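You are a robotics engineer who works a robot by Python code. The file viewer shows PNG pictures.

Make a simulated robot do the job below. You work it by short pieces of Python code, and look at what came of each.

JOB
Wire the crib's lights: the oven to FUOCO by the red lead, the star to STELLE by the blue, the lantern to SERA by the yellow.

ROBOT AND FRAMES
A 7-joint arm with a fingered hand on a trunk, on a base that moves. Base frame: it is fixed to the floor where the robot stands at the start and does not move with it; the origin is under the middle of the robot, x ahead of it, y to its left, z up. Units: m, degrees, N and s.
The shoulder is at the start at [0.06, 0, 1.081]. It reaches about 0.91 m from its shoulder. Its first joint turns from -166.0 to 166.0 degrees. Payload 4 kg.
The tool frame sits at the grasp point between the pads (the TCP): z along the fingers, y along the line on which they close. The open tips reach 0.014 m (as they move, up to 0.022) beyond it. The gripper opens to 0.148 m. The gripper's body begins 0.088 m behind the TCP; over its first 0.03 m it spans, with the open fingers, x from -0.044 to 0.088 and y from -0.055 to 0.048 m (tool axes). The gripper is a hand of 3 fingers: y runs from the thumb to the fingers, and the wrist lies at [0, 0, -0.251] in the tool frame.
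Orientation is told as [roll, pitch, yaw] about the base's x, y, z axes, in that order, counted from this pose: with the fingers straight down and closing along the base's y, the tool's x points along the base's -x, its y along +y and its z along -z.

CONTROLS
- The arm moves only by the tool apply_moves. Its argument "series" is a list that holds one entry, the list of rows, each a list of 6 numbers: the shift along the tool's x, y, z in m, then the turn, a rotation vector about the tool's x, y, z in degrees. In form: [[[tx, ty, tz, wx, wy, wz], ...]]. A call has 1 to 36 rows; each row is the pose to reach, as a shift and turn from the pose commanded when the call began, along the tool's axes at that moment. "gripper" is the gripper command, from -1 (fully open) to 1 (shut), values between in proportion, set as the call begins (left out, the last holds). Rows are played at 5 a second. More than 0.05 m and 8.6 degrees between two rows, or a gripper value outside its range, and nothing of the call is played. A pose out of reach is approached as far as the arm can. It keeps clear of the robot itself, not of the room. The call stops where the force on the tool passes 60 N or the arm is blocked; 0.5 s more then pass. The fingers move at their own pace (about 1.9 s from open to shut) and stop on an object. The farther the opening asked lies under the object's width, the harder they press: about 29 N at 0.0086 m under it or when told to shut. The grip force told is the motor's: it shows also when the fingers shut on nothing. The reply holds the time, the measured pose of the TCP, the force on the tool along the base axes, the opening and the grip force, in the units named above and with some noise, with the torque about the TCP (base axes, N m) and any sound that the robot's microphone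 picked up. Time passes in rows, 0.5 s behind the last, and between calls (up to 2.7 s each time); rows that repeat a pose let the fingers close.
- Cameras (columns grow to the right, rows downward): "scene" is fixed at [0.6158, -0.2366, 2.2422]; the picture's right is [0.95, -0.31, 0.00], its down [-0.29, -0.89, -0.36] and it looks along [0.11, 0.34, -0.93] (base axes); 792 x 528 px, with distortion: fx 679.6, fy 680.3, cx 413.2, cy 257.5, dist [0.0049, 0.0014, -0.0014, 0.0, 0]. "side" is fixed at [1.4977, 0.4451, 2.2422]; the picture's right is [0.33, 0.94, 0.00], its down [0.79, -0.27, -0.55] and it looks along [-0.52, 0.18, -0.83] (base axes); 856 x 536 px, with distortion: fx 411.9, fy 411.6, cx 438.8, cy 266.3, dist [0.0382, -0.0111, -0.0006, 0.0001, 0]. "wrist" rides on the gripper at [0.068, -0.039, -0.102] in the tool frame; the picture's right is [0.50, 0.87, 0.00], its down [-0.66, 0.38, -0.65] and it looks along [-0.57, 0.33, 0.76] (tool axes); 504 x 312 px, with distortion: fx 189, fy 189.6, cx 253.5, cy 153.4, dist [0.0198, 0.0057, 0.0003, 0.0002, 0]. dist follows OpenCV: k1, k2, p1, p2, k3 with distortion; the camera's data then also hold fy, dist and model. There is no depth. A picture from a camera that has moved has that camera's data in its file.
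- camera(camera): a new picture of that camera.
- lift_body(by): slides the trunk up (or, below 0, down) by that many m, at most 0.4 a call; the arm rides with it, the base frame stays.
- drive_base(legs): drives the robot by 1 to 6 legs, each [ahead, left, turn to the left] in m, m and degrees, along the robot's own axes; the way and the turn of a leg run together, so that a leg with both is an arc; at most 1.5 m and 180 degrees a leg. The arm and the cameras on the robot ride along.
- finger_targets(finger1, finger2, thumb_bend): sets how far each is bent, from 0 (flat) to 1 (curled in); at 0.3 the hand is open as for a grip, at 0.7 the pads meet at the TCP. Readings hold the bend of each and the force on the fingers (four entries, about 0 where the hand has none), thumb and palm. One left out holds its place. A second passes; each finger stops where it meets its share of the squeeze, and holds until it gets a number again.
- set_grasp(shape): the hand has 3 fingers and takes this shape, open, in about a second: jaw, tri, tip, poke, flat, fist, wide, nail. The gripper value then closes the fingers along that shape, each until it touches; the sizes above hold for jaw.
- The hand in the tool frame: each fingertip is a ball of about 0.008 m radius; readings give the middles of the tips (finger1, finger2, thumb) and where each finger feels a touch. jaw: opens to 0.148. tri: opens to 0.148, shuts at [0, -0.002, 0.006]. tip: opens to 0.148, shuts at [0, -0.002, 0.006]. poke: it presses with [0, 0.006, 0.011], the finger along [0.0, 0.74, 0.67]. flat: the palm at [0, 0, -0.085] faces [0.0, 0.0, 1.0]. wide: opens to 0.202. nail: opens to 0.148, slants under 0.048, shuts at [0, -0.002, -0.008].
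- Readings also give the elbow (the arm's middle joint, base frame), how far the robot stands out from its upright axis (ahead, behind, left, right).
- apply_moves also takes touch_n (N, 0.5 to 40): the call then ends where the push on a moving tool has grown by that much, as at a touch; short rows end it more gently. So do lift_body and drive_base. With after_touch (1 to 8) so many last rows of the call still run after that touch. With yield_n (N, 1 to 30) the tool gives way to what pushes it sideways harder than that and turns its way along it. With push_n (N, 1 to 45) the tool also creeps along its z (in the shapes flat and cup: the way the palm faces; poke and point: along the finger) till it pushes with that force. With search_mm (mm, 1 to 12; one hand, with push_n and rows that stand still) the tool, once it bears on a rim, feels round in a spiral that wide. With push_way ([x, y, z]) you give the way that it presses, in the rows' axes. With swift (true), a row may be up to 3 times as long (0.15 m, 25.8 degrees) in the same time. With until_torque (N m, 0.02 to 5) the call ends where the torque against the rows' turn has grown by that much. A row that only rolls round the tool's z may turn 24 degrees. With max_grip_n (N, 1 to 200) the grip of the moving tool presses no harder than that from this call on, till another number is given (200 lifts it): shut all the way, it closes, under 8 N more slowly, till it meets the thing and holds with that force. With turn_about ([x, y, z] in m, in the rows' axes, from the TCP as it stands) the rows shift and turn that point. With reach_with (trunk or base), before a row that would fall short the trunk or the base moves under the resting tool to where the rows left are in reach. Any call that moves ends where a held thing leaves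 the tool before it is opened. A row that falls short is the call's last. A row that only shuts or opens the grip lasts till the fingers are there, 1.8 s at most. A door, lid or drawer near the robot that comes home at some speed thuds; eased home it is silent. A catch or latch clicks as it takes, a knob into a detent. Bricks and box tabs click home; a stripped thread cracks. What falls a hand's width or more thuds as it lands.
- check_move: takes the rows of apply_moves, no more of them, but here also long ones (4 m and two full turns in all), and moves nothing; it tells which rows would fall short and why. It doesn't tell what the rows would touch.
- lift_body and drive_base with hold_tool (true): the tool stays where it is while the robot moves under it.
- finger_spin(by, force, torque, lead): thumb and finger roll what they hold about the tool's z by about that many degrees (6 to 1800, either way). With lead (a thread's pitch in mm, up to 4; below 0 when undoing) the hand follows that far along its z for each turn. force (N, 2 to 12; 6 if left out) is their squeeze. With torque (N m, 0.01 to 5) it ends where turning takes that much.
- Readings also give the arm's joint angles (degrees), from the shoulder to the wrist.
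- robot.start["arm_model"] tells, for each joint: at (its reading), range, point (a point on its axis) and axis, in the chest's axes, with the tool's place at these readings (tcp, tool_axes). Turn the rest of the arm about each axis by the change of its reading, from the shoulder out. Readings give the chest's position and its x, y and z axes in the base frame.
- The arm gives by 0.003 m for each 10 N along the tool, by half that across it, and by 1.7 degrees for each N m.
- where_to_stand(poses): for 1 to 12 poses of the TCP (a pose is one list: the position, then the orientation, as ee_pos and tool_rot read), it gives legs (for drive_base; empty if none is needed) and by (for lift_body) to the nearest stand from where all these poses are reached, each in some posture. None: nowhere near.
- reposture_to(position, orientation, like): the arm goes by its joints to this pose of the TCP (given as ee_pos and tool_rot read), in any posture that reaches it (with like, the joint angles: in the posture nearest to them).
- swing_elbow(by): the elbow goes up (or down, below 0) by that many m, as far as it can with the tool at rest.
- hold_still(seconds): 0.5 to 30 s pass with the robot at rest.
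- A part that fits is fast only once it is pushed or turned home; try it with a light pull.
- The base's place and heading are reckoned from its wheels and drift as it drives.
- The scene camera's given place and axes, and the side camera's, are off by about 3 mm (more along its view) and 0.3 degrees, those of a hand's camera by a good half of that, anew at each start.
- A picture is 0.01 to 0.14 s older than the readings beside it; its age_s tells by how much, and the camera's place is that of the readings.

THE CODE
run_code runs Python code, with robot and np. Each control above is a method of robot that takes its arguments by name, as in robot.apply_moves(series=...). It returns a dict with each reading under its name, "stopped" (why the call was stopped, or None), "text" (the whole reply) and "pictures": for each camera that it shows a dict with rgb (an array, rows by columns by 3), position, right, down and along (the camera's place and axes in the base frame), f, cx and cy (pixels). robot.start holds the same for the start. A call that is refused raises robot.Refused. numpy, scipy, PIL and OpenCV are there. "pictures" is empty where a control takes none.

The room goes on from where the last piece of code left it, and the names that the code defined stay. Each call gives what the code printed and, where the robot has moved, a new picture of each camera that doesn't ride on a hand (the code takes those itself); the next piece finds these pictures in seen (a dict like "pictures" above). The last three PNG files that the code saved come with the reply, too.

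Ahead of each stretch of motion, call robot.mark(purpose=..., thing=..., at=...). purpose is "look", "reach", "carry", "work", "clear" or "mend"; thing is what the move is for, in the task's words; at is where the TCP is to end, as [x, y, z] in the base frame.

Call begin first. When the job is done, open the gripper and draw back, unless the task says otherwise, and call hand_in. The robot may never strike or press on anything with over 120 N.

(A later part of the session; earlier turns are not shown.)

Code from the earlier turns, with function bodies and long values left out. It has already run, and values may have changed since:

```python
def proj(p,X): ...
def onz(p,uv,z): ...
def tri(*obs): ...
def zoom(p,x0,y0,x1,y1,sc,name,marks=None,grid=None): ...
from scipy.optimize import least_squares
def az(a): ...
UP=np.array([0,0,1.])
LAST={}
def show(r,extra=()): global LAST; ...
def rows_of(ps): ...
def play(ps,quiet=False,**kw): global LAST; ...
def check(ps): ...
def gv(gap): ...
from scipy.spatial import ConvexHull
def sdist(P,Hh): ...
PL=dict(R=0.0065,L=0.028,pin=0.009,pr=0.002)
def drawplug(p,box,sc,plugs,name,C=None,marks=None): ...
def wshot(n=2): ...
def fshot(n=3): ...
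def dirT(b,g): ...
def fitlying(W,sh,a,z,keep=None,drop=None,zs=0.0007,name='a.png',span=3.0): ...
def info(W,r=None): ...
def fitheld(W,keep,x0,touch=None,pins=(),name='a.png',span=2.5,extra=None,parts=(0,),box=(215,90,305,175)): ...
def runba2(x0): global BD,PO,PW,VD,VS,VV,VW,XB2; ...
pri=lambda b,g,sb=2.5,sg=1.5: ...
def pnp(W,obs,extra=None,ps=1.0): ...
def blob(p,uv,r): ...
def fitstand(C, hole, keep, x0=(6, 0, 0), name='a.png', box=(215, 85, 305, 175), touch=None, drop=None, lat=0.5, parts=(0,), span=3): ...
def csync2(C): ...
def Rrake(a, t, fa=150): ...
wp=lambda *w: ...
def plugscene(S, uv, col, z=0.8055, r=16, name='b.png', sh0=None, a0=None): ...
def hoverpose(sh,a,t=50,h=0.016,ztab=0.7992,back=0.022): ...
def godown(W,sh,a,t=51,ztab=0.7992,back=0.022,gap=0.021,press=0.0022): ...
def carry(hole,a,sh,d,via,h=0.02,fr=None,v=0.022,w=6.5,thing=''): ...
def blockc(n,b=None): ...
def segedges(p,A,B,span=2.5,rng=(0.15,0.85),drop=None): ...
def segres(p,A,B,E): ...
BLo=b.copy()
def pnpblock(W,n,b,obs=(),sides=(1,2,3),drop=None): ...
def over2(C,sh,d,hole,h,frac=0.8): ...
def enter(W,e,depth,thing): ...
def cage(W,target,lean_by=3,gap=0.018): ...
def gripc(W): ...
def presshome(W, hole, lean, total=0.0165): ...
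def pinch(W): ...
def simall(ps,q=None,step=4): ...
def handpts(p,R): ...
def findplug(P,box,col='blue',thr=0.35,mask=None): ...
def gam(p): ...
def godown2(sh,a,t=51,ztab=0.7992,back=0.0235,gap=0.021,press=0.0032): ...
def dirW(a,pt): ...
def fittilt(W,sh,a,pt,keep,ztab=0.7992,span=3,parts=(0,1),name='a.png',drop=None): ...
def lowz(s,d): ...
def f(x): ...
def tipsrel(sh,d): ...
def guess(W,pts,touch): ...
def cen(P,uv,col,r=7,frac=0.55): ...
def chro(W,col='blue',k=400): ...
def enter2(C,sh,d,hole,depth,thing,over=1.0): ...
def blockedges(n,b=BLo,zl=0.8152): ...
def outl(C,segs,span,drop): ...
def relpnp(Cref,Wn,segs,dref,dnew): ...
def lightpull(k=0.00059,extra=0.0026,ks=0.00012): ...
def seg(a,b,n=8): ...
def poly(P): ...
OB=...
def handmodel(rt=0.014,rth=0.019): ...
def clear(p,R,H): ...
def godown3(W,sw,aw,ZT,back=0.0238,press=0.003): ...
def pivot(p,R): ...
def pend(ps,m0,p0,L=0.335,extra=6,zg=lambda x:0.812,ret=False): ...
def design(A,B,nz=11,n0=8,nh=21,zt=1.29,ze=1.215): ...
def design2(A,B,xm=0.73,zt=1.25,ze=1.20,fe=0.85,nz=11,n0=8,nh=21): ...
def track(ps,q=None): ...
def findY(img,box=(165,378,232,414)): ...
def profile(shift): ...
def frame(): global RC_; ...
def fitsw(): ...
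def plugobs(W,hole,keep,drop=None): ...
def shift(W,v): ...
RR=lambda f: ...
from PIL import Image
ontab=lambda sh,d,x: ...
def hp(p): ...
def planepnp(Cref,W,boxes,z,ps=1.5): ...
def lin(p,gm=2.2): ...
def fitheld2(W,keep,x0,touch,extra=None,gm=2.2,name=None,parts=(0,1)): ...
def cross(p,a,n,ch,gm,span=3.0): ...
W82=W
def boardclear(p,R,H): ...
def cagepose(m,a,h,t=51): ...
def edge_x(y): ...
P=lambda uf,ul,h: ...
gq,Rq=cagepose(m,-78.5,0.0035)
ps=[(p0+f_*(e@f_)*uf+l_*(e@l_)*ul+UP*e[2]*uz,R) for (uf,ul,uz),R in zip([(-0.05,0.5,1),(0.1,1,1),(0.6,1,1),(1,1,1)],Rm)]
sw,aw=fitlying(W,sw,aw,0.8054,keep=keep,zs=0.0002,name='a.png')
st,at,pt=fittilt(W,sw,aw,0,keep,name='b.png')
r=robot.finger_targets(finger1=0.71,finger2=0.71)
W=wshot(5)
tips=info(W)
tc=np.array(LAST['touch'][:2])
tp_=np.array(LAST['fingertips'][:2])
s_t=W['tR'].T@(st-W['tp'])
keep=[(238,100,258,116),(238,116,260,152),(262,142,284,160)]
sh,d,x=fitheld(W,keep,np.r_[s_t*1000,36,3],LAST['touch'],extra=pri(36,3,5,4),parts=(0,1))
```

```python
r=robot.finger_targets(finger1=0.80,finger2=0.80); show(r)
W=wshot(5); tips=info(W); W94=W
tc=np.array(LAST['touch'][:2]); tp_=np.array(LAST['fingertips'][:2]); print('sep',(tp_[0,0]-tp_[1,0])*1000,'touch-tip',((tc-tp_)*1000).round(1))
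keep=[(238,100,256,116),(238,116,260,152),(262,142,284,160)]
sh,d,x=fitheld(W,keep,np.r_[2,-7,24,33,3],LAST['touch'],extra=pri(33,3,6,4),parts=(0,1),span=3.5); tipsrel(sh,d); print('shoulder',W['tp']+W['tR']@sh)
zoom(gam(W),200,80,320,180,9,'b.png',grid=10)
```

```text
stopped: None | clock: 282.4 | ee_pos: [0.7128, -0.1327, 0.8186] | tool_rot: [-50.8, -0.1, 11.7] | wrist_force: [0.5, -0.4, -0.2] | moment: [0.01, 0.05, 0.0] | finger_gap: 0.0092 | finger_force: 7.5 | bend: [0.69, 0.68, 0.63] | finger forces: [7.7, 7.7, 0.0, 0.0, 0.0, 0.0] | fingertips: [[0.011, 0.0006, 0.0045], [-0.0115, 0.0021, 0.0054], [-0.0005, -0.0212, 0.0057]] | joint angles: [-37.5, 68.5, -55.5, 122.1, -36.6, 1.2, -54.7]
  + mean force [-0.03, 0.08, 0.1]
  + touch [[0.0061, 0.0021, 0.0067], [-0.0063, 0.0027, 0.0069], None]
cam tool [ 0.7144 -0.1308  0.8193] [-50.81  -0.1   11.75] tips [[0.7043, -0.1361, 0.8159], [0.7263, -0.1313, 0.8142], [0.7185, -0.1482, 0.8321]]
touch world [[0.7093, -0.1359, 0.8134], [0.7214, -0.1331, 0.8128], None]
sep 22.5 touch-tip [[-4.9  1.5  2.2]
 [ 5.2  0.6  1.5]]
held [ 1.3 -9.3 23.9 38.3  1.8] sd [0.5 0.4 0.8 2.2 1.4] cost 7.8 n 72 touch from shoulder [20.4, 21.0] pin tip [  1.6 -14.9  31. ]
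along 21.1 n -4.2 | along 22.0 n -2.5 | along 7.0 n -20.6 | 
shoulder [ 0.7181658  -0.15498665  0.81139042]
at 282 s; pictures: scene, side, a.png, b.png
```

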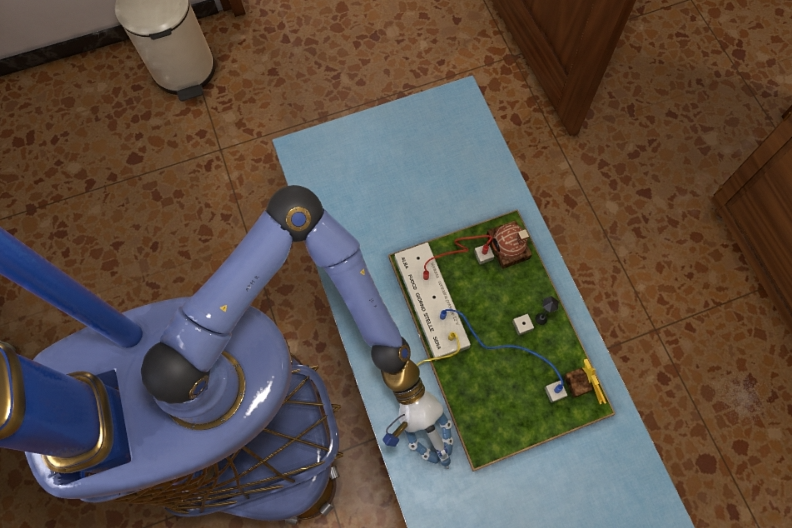

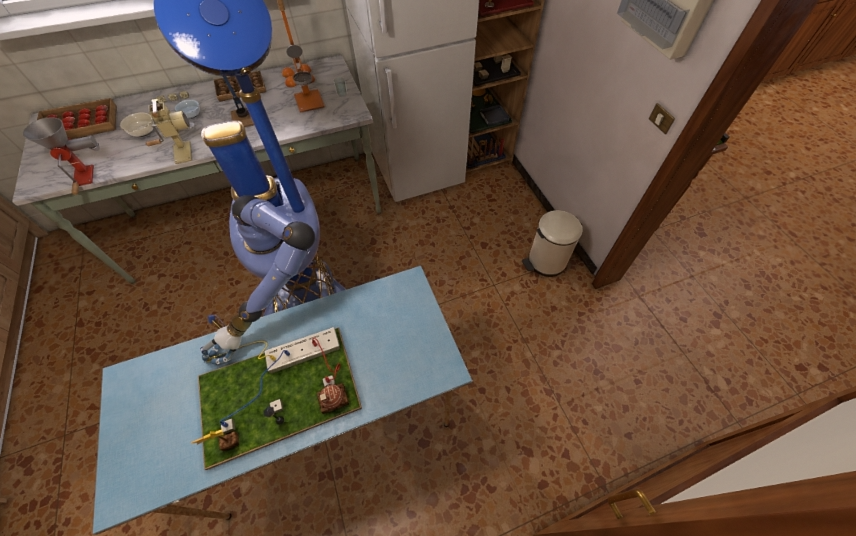

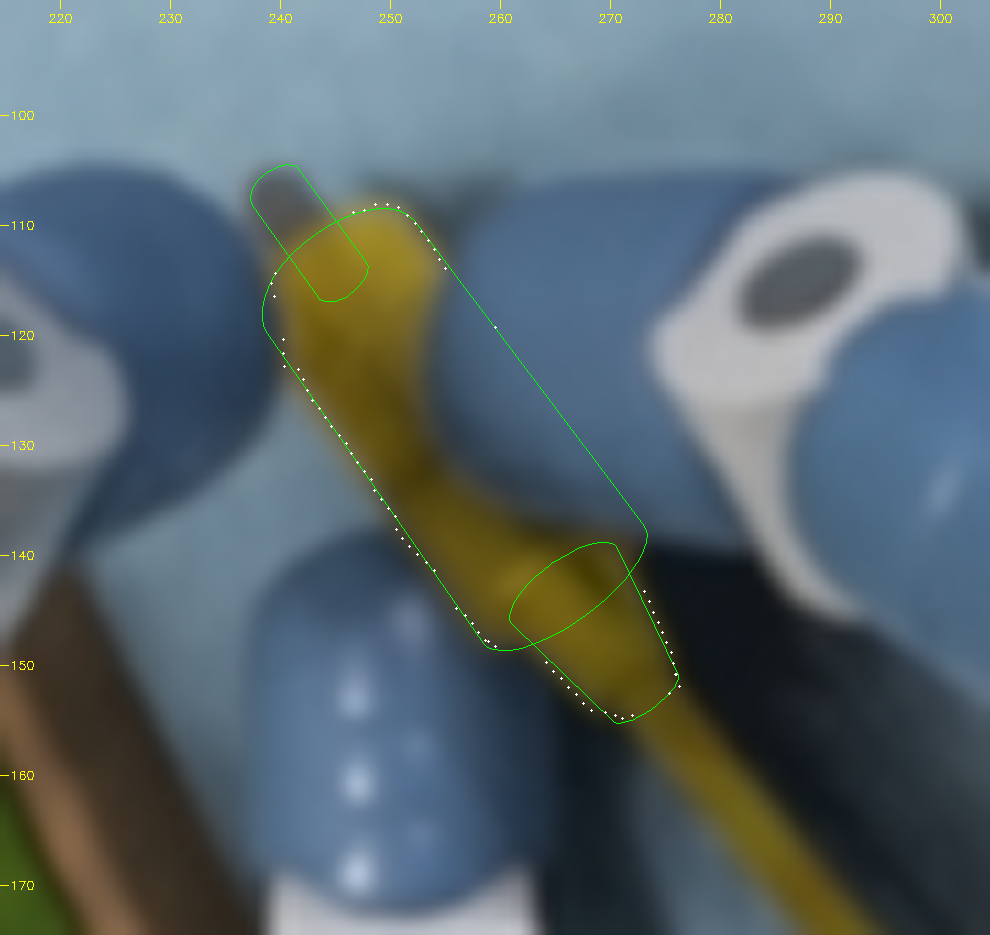

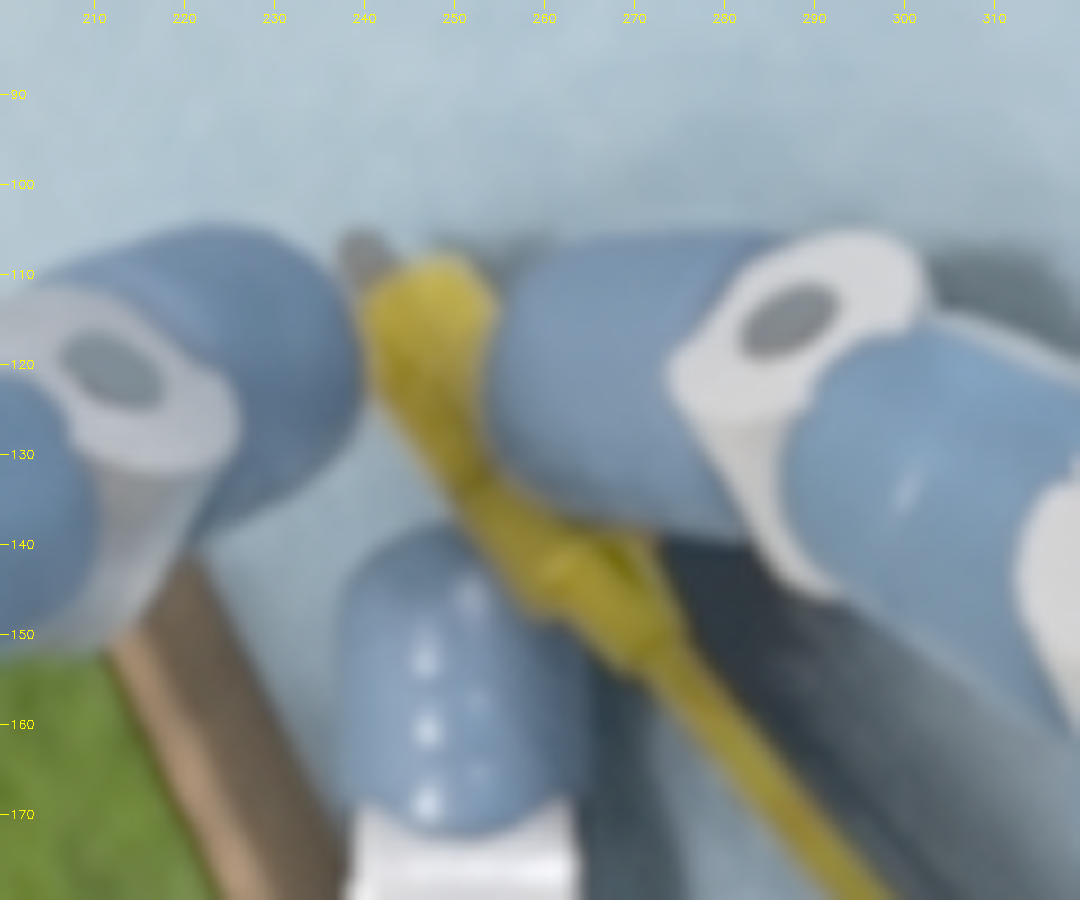

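```python
print(PO.keys()); print(BLo)
S,D=fshot(4); S94,D94=S,D
a_=zoom(gam(S),505,288,570,343,12,None,grid=10); b_=zoom(gam(D),250,388,300,436,13,None,grid=10)
Image.fromarray(a_).save('a.png'); Image.fromarray(b_).save('b.png')
zoom(gam(W82),280,80,400,170,8,'c.png',grid=10)
```

```text
dict_keys(['ALBA', 'FUOCO', 'GIORNO', 'SERA', 'STELLE', 'b1', 'b2', 'lantern', 'oven', 'r1', 'r2', 'star', 'y1', 'y2'])
[-0.01859327  0.01535292 -0.01928875  0.01757411]
at 282 s; pictures: a.png, b.png, c.png
```

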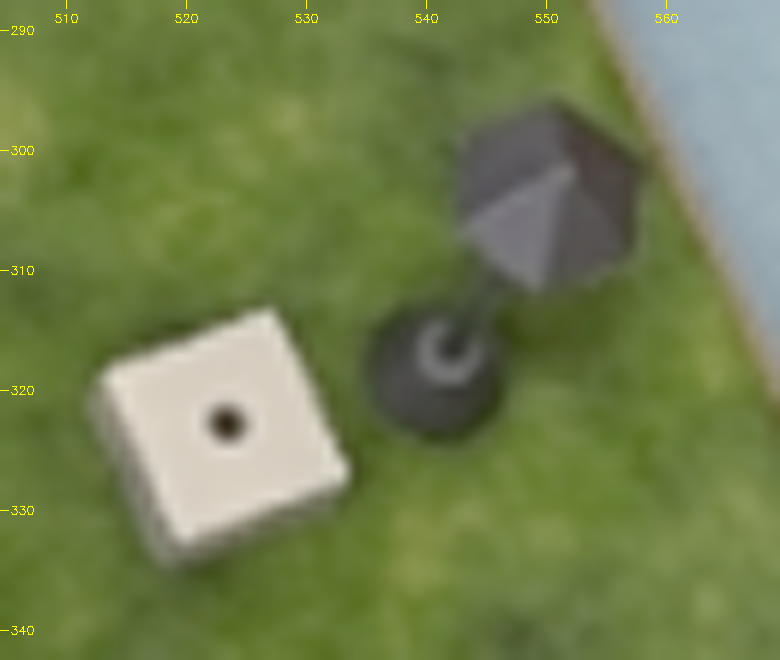

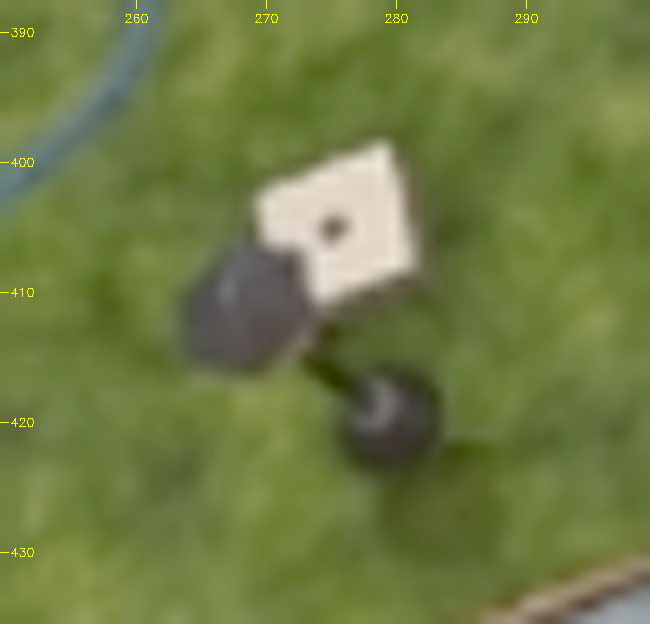

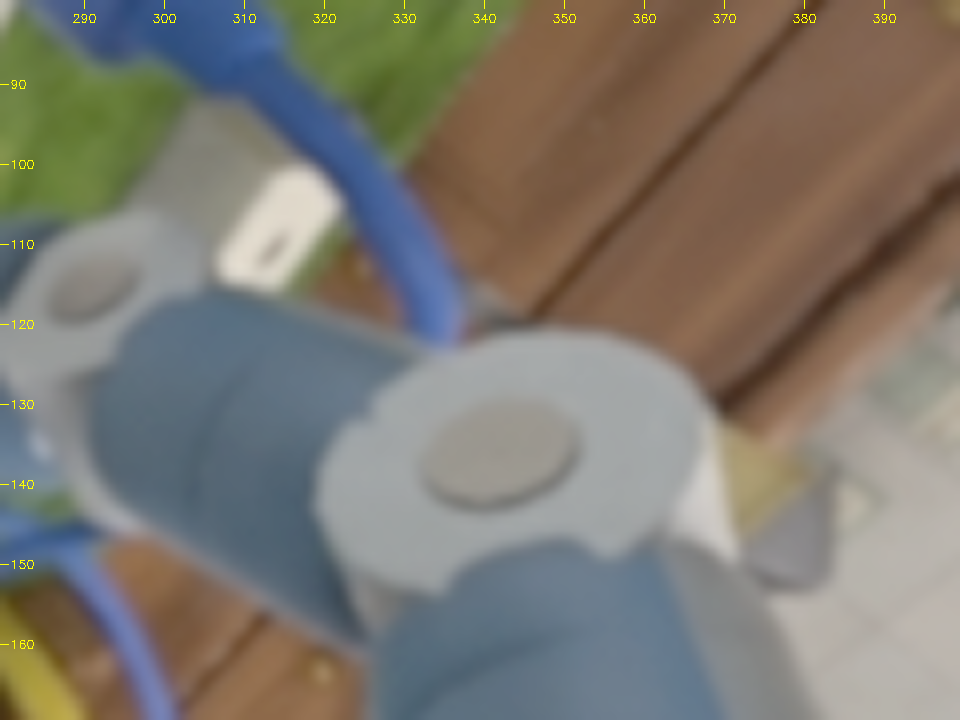

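```python
print('apex',tri((S,(552,302)),(D,(267,410))),'base',tri((S,(540.8,318.5)),(D,(279.5,420))),'hole',tri((S,(523.4,322.8)),(D,(275.2,405.1))),PO['lantern'])
print('roof',[onz(S,uv,0.925).round(3).tolist() for uv in [(543,307),(549.5,311.5),(557,308.5),(558,301),(551,296),(543,299.5)]])
LP=onz(S,(540.8,318.5),0.82); print(LP)
OB['post']=(poly([np.r_[LP[:2],0.815],np.r_[LP[:2],0.90]]),0.003); OB['head']=(poly([np.r_[LP[:2],0.908],np.r_[LP[:2],0.925]]),0.018)
OB['star plug']=(poly([PO['star'],PO['star']+[0,0,0.05],PO['star']+[0,0.03,0.055]]),0.006)
sh=np.array([0.001,-0.0088,0.0243]); d=dirT(37,2)
csync2(W94); H=handmodel(0.012,0.021); H={k:(v[0],0.0108) if k in('f1','f2','th') else v for k,v in H.items()}
ps=carry('lantern',193,sh,d,[(0.722,-0.122,0.856),(0.80,-0.065,0.905),(0.90,0.015,0.905),(0.950,0.056,0.893)],h=0.010,fr=[0.06,0.40,0.80,0.97],v=0.024,w=7.6,thing='yellow plug to the lantern')
print(len(ps))
for i,(p,R) in enumerate(ps):
    tip=p+R@(sh+d*PL['pin']); low=min(((p+P@R.T)[:,2].min()-rr,nm) for nm,(P,rr) in H.items()); c=clear(p,R,H)
    print(i,p.round(3),'pin',tip.round(3),'low',round(low[0],3),low[1],[c[k] for k in ('blue cord','yellow plug','yellow cord','post','head','star plug')],min(boardclear(p,R,H).values()))
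check(ps); simall(ps)
```

```text
apex (array([1.0132573 , 0.06496411, 0.93697219]), [0.0006375982596463999, 0.0006375982596465157]) base (array([1.01339894, 0.06523136, 0.81461485]), [0.0002148273692248454, 0.00021482736922502746]) hole (array([0.96830996, 0.0633889 , 0.83696148]), [6.801514718877353e-05, 6.801514718896233e-05]) [0.96783599 0.06319836 0.83706939]
roof [[0.996, 0.063, 0.925], [1.005, 0.05, 0.925], [1.022, 0.051, 0.925], [1.03, 0.065, 0.925], [1.02, 0.08, 0.925], [1.002, 0.078, 0.925]]
[1.01178012 0.06426832 0.82      ]
19
0 [ 0.716 -0.129  0.832] pin [ 0.721 -0.162  0.822] low 0.812 f1 ['palm 136', 'palm 110', 'palm 54', 'palm 278', 'palm 263', 'f2 214'] 13.7
1 [ 0.721 -0.123  0.853] pin [ 0.725 -0.156  0.842] low 0.832 f1 ['palm 135', 'palm 110', 'palm 61', 'palm 273', 'palm 257', 'f2 208'] 25.3
2 [ 0.728 -0.116  0.867] pin [ 0.731 -0.148  0.853] low 0.846 f1 ['palm 133', 'palm 111', 'palm 64', 'f2 266', 'palm 249', 'f2 197'] 37.9
3 [ 0.74  -0.107  0.879] pin [ 0.741 -0.138  0.863] low 0.858 f1 ['palm 130', 'palm 110', 'palm 67', 'f2 251', 'f2 236', 'f2 183'] 48.5
4 [ 0.755 -0.097  0.89 ] pin [ 0.755 -0.126  0.872] low 0.869 f1 ['palm 127', 'palm 110', 'palm 70', 'f2 235', 'f2 219', 'f2 168'] 56.5
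5 [ 0.772 -0.085  0.898] pin [ 0.77  -0.113  0.878] low 0.877 f1 ['palm 124', 'palm 110', 'f1 70', 'f2 219', 'f2 202', 'f2 154'] 62.2
6 [ 0.788 -0.074  0.904] pin [ 0.786 -0.099  0.88 ] low 0.883 f1 ['palm 121', 'f1 106', 'f1 53', 'f2 204', 'f2 185', 'f2 141'] 67.5
7 [ 0.803 -0.063  0.905] pin [ 0.801 -0.086  0.88 ] low 0.884 f1 ['f1 104', 'f1 89', 'f1 37', 'f2 190', 'f2 171', 'f2 129'] 69.2
8 [ 0.818 -0.051  0.905] pin [ 0.816 -0.072  0.878] low 0.885 f1 ['f1 86', 'f1 74', 'f1 27', 'f2 178', 'f2 158', 'f2 117'] 69.7
9 [ 0.833 -0.039  0.905] pin [ 0.831 -0.058  0.876] low 0.886 f1 ['f1 69', 'f1 63', 'f1 25', 'f2 166', 'f2 145', 'f2 105'] 70.4
10 [ 0.848 -0.027  0.905] pin [ 0.846 -0.043  0.874] low 0.886 f1 ['f1 54', 'f1 57', 'f1 23', 'f2 153', 'f2 133', 'f2 94'] 71.3
11 [ 0.863 -0.015  0.905] pin [ 0.862 -0.028  0.873] low 0.887 th ['f1 44', 'f1 57', 'f1 29', 'f2 137', 'f2 119', 'f2 85'] 71.9
12 [ 0.879 -0.002  0.905] pin [ 0.879 -0.013  0.872] low 0.885 th ['f1 40', 'f1 63', 'f1 43', 'f2 120', 'f2 104', 'f2 77'] 69.6
13 [0.895 0.011 0.905] pin [0.896 0.003 0.871] low 0.883 th ['f1 46', 'cam 74', 'cam 52', 'f2 104', 'f2 87', 'f2 72'] 67.5
14 [0.911 0.025 0.904] pin [0.914 0.02  0.87 ] low 0.88 th ['f1 58', 'cam 64', 'cam 46', 'f2 85', 'f2 68', 'f2 71'] 64.9
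15 [0.929 0.04  0.901] pin [0.933 0.038 0.867] low 0.875 th ['cam 48', 'cam 58', 'cam 43', 'f2 64', 'f2 48', 'f2 74'] 59.6
16 [0.946 0.054 0.895] pin [0.952 0.054 0.861] low 0.866 th ['cam 35', 'cam 56', 'cam 44', 'f2 44', 'f2 29', 'f2 77'] 51.2
17 [0.956 0.059 0.887] pin [0.963 0.061 0.853] low 0.857 th ['cam 27', 'cam 54', 'cam 45', 'f2 34', 'f2 20', 'f2 76'] 42.1
18 [0.96  0.061 0.881] pin [0.968 0.063 0.847] low 0.85 th ['cam 23', 'cam 52', 'cam 45', 'f2 29', 'f2 18', 'f2 74'] 35.1
every row is in reach
fingertips at the last pose, as now bent (base frame): [[0.96, 0.072, 0.876], [0.967, 0.05, 0.877], [0.946, 0.057, 0.862]]
3 [ 0.74  -0.107  0.879] [-25.  43. -44. 117. -32.  18. -62.] 0.0
7 [ 0.803 -0.063  0.905] [ -9.  35. -26. 104. -11.  29. -66.] 0.0
11 [ 0.863 -0.015  0.905] [  2.  36. -14.  97.   9.  28. -62.] 0.0
15 [0.929 0.04  0.901] [ 11.  40.  -0.  94.  28.  19. -58.] 0.0
18 [0.96  0.061 0.881] [ 17.  45.  11.  92.  35.  10. -58.] 0.0
at 282 s; pictures: scene, side
```

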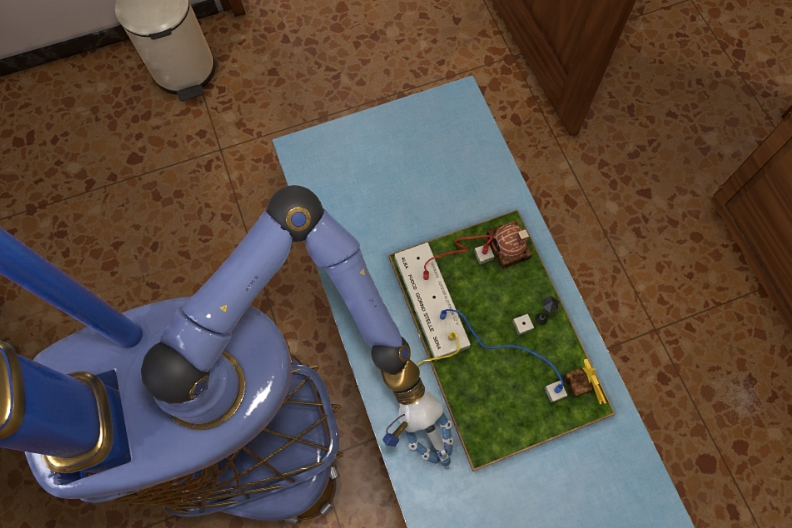

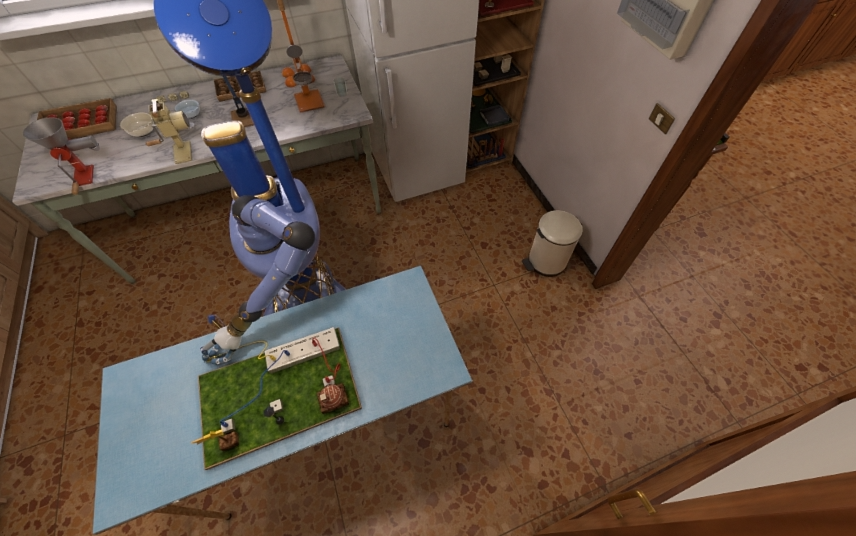

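```python
csync2(W94)
ps=carry('lantern',193,sh,d,[(0.724,-0.128,0.856),(0.80,-0.10,0.905),(0.888,-0.03,0.912),(0.947,0.048,0.895)],h=0.010,fr=[0.06,0.36,0.70,0.96],v=0.023,w=7.6,thing='yellow plug to the lantern')
mn={}
for p,R in ps:
    for k,v in clear(p,R,H).items(): mn[k]=min(mn.get(k,999),int(v.split()[1]))
txt=robot.check_move(series=[rows_of(ps)])['text']; print(len(ps),mn,txt)
assert 'every row is in reach' in txt and min(mn.values())>12
r=play(ps)
W=wshot(5); info(W); W95=W; S,D=fshot(2)
Image.fromarray(gam(W)['rgb']).resize((1512,936),Image.LANCZOS).save('w.png')
zoom(gam(W),190,60,320,180,8,'a.png',grid=10,marks=proj(W,PO['lantern']))
zoom(gam(S),400,270,600,440,5,'b.png',grid=10)
```

```text
20 {'blue plug': 55, 'blue cord': 23, 'red plug': 114, 'red cord': 114, 'yellow plug': 52, 'yellow cord': 43, 'post': 29, 'head': 18, 'star plug': 56} every row is in reach
fingertips at the last pose, as now bent (base frame): [[0.96, 0.072, 0.876], [0.967, 0.05, 0.877], [0.946, 0.057, 0.862]]
stopped: None | clock: 286.9 | ee_pos: [0.9578, 0.0605, 0.8808] | tool_rot: [36.6, -2.0, -77.1] | wrist_force: [-0.6, 0.0, 0.7] | moment: [-0.02, -0.02, 0.0] | finger_gap: 0.0093 | finger_force: 7.3 | bend: [0.69, 0.68, 0.63] | finger forces: [7.3, 7.1, 0.1, 0.0, 0.0, 0.1] | fingertips: [[0.011, 0.0006, 0.0045], [-0.0105, 0.003, 0.0059], [-0.0005, -0.0212, 0.0057]] | joint angles: [18.3, 45.2, 11.7, 92.3, 30.2, 10.1, -54.2]
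  + touch [[0.0063, 0.002, 0.0071], [-0.0057, 0.004, 0.0071], None]
  + joints allow a turn about the tool's z of [260.0, -200.0]
cam tool [0.9586 0.0586 0.8802] [ 36.73  -1.98 -77.15] tips [[0.9593, 0.0699, 0.8766], [0.9668, 0.0496, 0.8776], [0.9456, 0.0545, 0.863]]
touch world [[0.963, 0.0659, 0.8755], [0.9672, 0.0546, 0.8771], None]
at 287 s; pictures: scene, side, w.png, a.png, b.png
```

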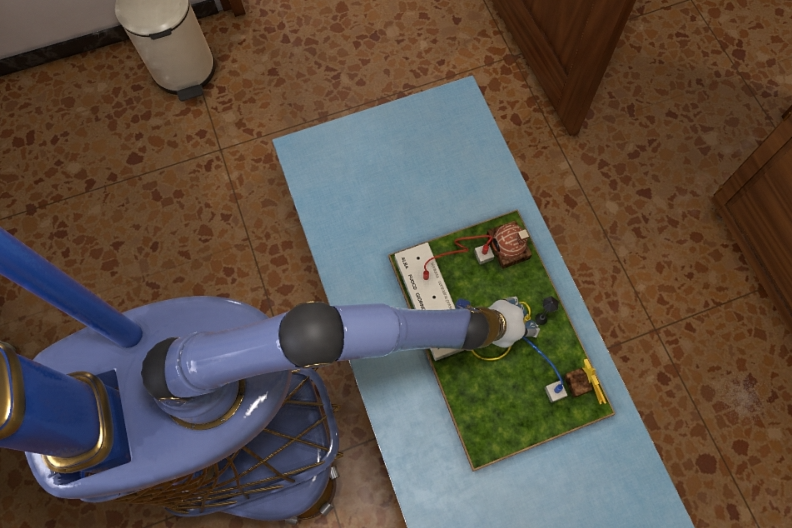

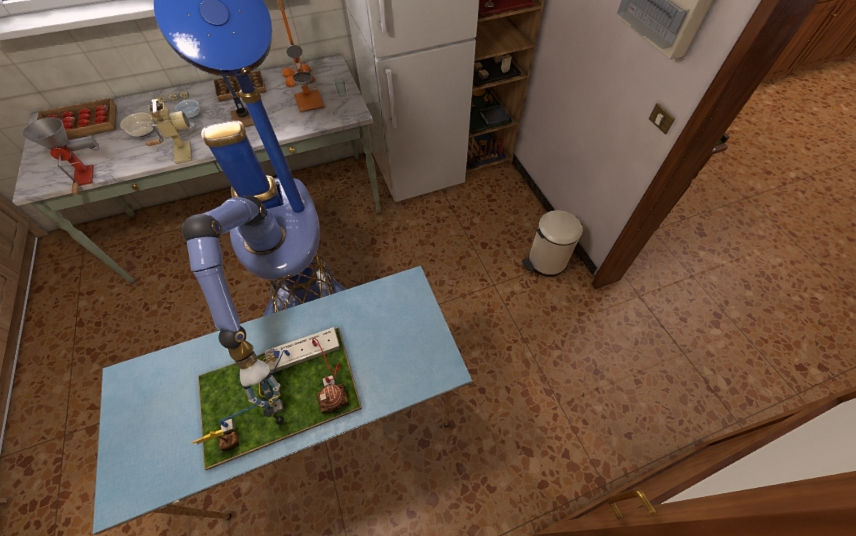

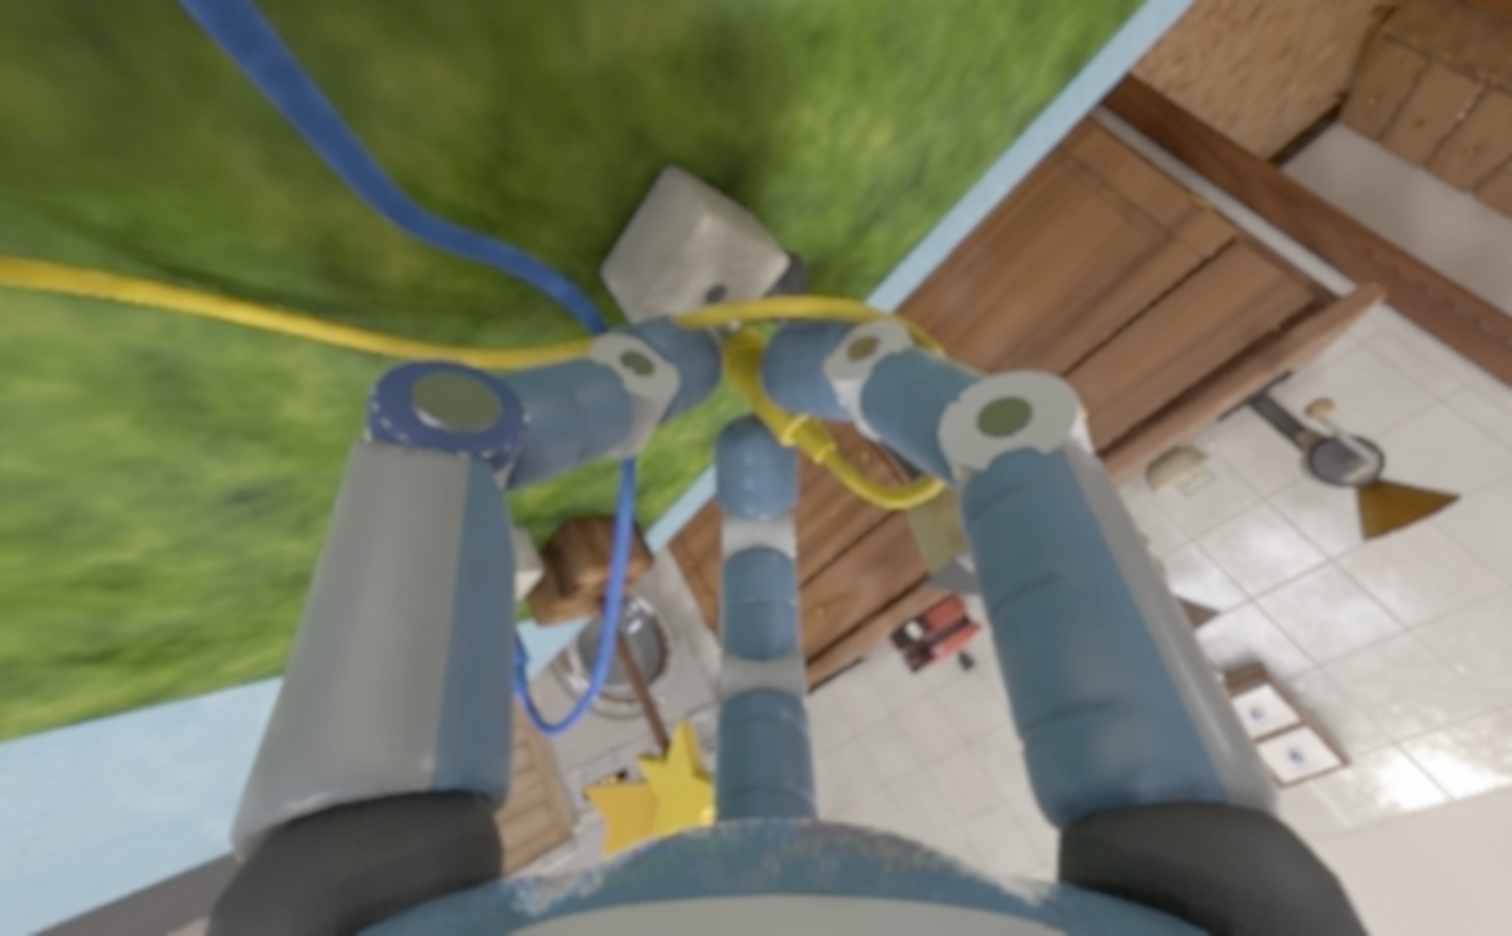

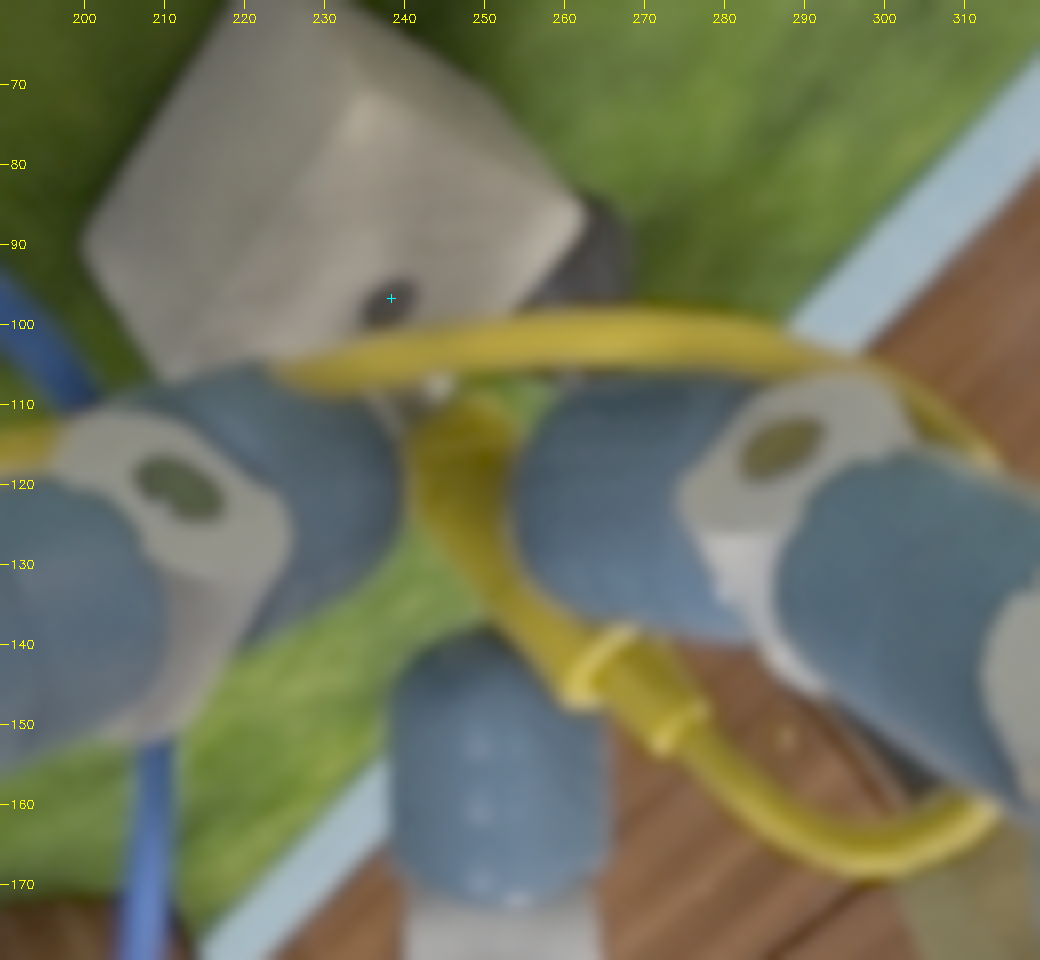

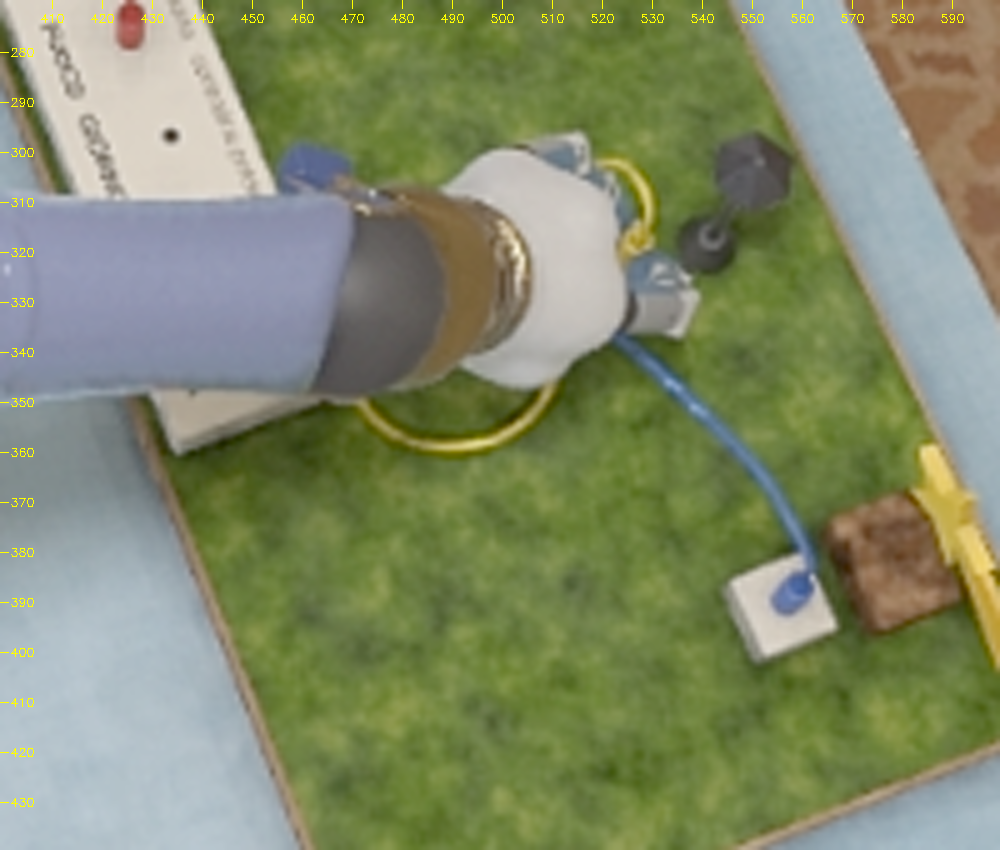

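```python
W=W95
zoom(gam(W),190,84,270,134,14,'c.png',grid=10)
K,B=blockedges('lantern'); print(K.round(4)); print(proj(W,K).round(1),proj(W,B).round(1))
print('block corners from scene',[((onz(S94,uv,0.837)-PO['lantern'])*1000).round(1).tolist() for uv in [(512.7,318.5),(527.3,313),(534,327.2),(519.3,333.2)]])
keep=[(238,110,256,116),(238,116,260,152),(262,142,284,160)]
sh1,d1,x=fitheld(W,[(240,120,260,152),(250,109,257,116),(262,142,284,160)],np.r_[1,-8.8,24.3,37,2],LAST['touch'],extra=pri(37,2,4,3),parts=(0,1)); tipsrel(sh1,d1)
a_=zoom(gam(W94),225,95,290,165,9,None,grid=10); b_=zoom(gam(W95),225,95,290,165,9,None,grid=10); Image.fromarray(np.hstack([a_,b_])).save('b.png')
```

```text
[[0.9501 0.0431 0.8371]
 [0.984  0.0446 0.8371]
 [0.9824 0.0814 0.8371]
 [0.9485 0.0799 0.8371]]
[[206.6 110. ]
 [236.8 118. ]
 [264.1  85. ]
 [235.8  68.6]] [[195.3  90.9]
 [225.9 101.5]
 [250.6  68.4]
 [221.3  49.5]]
block corners from scene [[-17.8, 16.2, -0.1], [16.3, 17.9, -0.1], [18.3, -15.8, -0.1], [-16.2, -18.3, -0.1]]
held [ 0.9 -9.3 23.8 40.  -1.1] sd [1.  1.  1.2 3.1 1.8] cost 11.8 n 54 touch from shoulder [20.2, 21.2] pin tip [  0.8 -15.1  30.7]
along 21.3 n -4.8 | along 21.4 n -2.0 | along 6.2 n -20.7 |
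at 287 s; pictures: c.png, a.png, b.png
```

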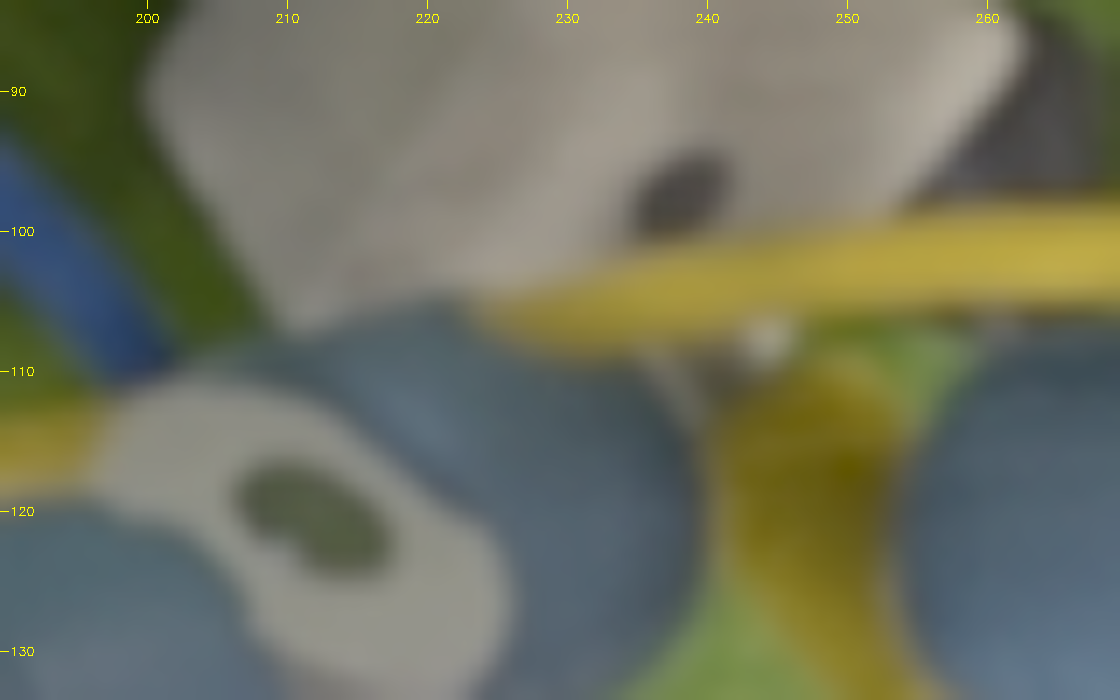

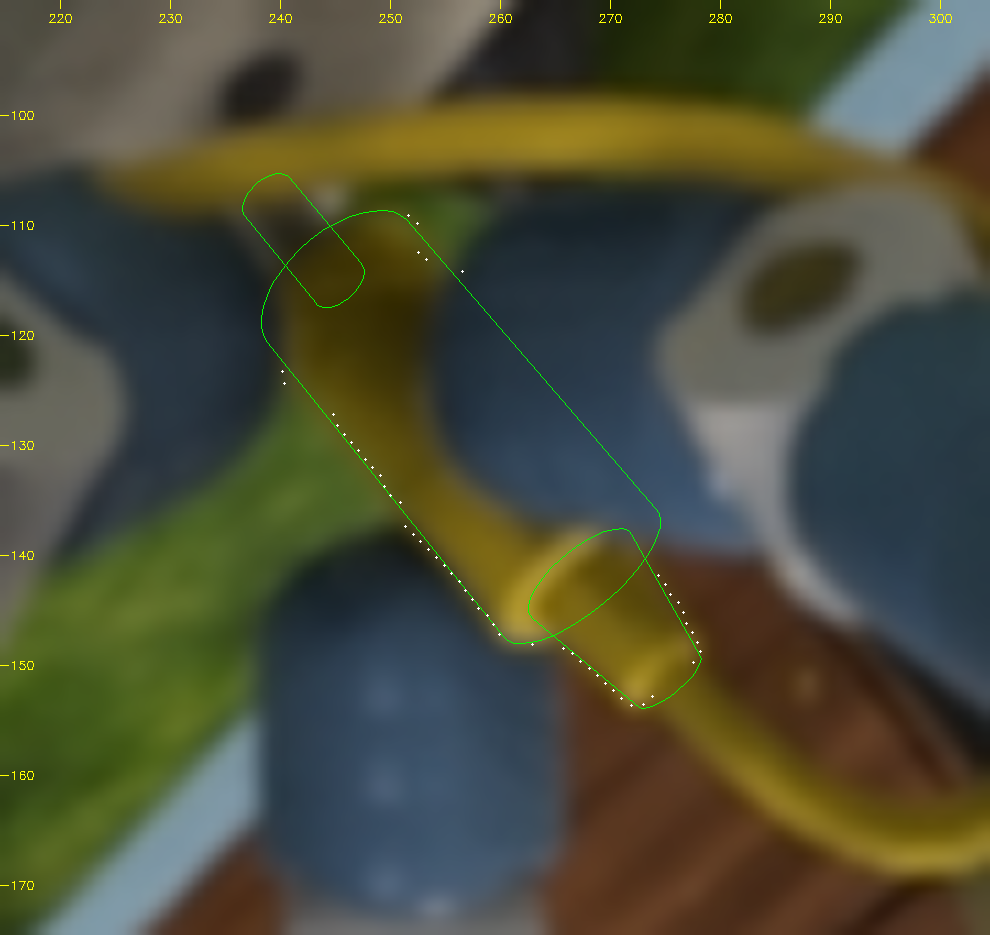

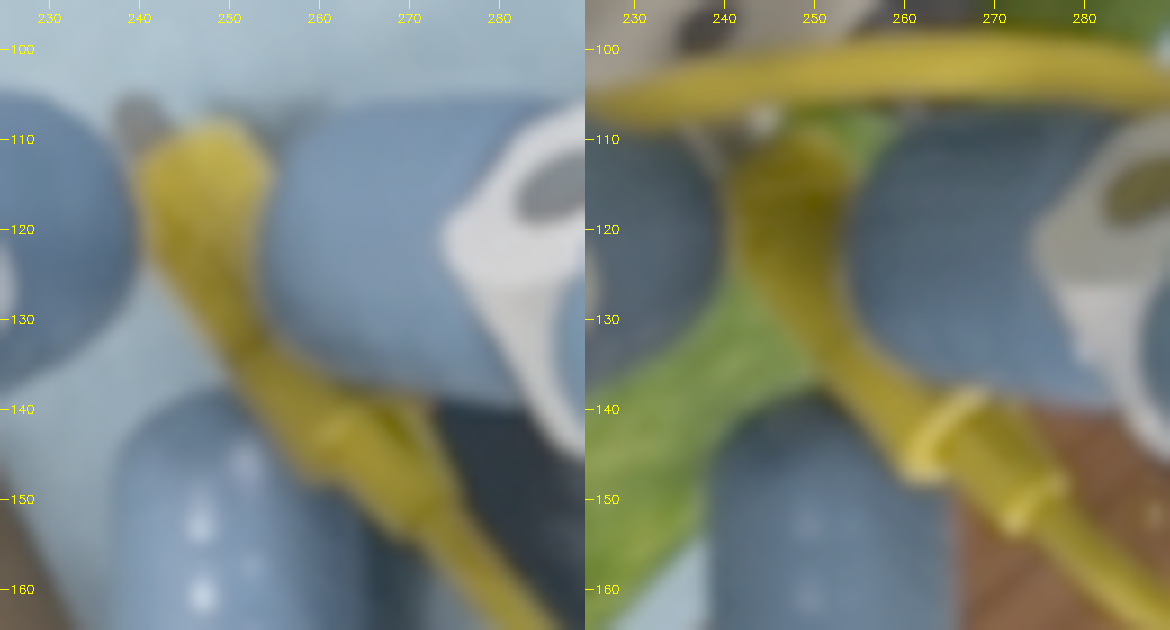

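```python
S,D=fshot(6); S95,D95=S,D
W=W95
# hole centre from its visible rim
print([cross(W,a,n,(1,1,1),1,span=2.2) for a,n in [((241.3,95.5),(.8,-.6)),((234.6,99.5),(-.9,.4)),((236.3,95.8),(-.65,-.75)),((240,99.3),(.65,.75)),((239.3,94.3),(0,-1))]])
ring=np.array([PO['lantern']+0.0031*az(a) for a in range(0,360,15)])
def edgeh(W,c0):
    out=[]
    for a in range(130,400,15):
        n=np.array([np.cos(np.radians(a)),np.sin(np.radians(a))]); o=cross(W,c0+n*3.1,n,(1,1,1),1,span=2.4)
        if o is not None: out.append(c0+n*(3.1+o))
    return np.array(out)
Eh=edgeh(W,np.array([238.1,97.6]))
def fh(x):
    Q=proj(W,np.array([PO['lantern']+x[2]/1000*az(a) for a in range(0,360,10)])); Q=Q-proj(W,PO['lantern'])[0]+x[:2]; return sdist(Eh,Q[ConvexHull(Q).vertices])
from scipy.spatial import ConvexHull
xh=least_squares(fh,[238,97.6,3],loss='soft_l1',f_scale=.2).x; print('hole',xh,np.std(fh(xh)))
C=pnp(W,[('lantern',xh[:2],0.25)]); C95=C
sh1=np.array([0.0005,-0.0092,0.0243]); d1=dirT(40,-0.5)
sW=C['tp']+C['tR']@sh1; dW=C['tR']@d1; print('pin',((sW+dW*0.009-PO['lantern'])*1000).round(1),dW.round(3))
drawplug(gam(S),(510,298,545,338),22,[(sW,dW)],'a.png',None)
drawplug(gam(D),(258,385,290,417),24,[(sW,dW)],'b.png',None)
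zoom(gam(S),510,298,545,338,22,'c.png',grid=5,marks=proj(S,C['tp']+np.array(LAST['fingertips'])@C['tR'].T))
```

```text
[0.15, -0.0, 0.1, 0.25, -0.15]
hole [238.06021102  97.69962802   3.08773488] 0.08819483669371991
pnp [-0.    0.63 -0.27  0.01  0.01  0.01] sd [0.76 0.4  0.67] cost 0.3
pin [-2.6 -3.1  8.9] [-0.046 -0.055 -0.997]
at 287 s; pictures: a.png, b.png, c.png
```

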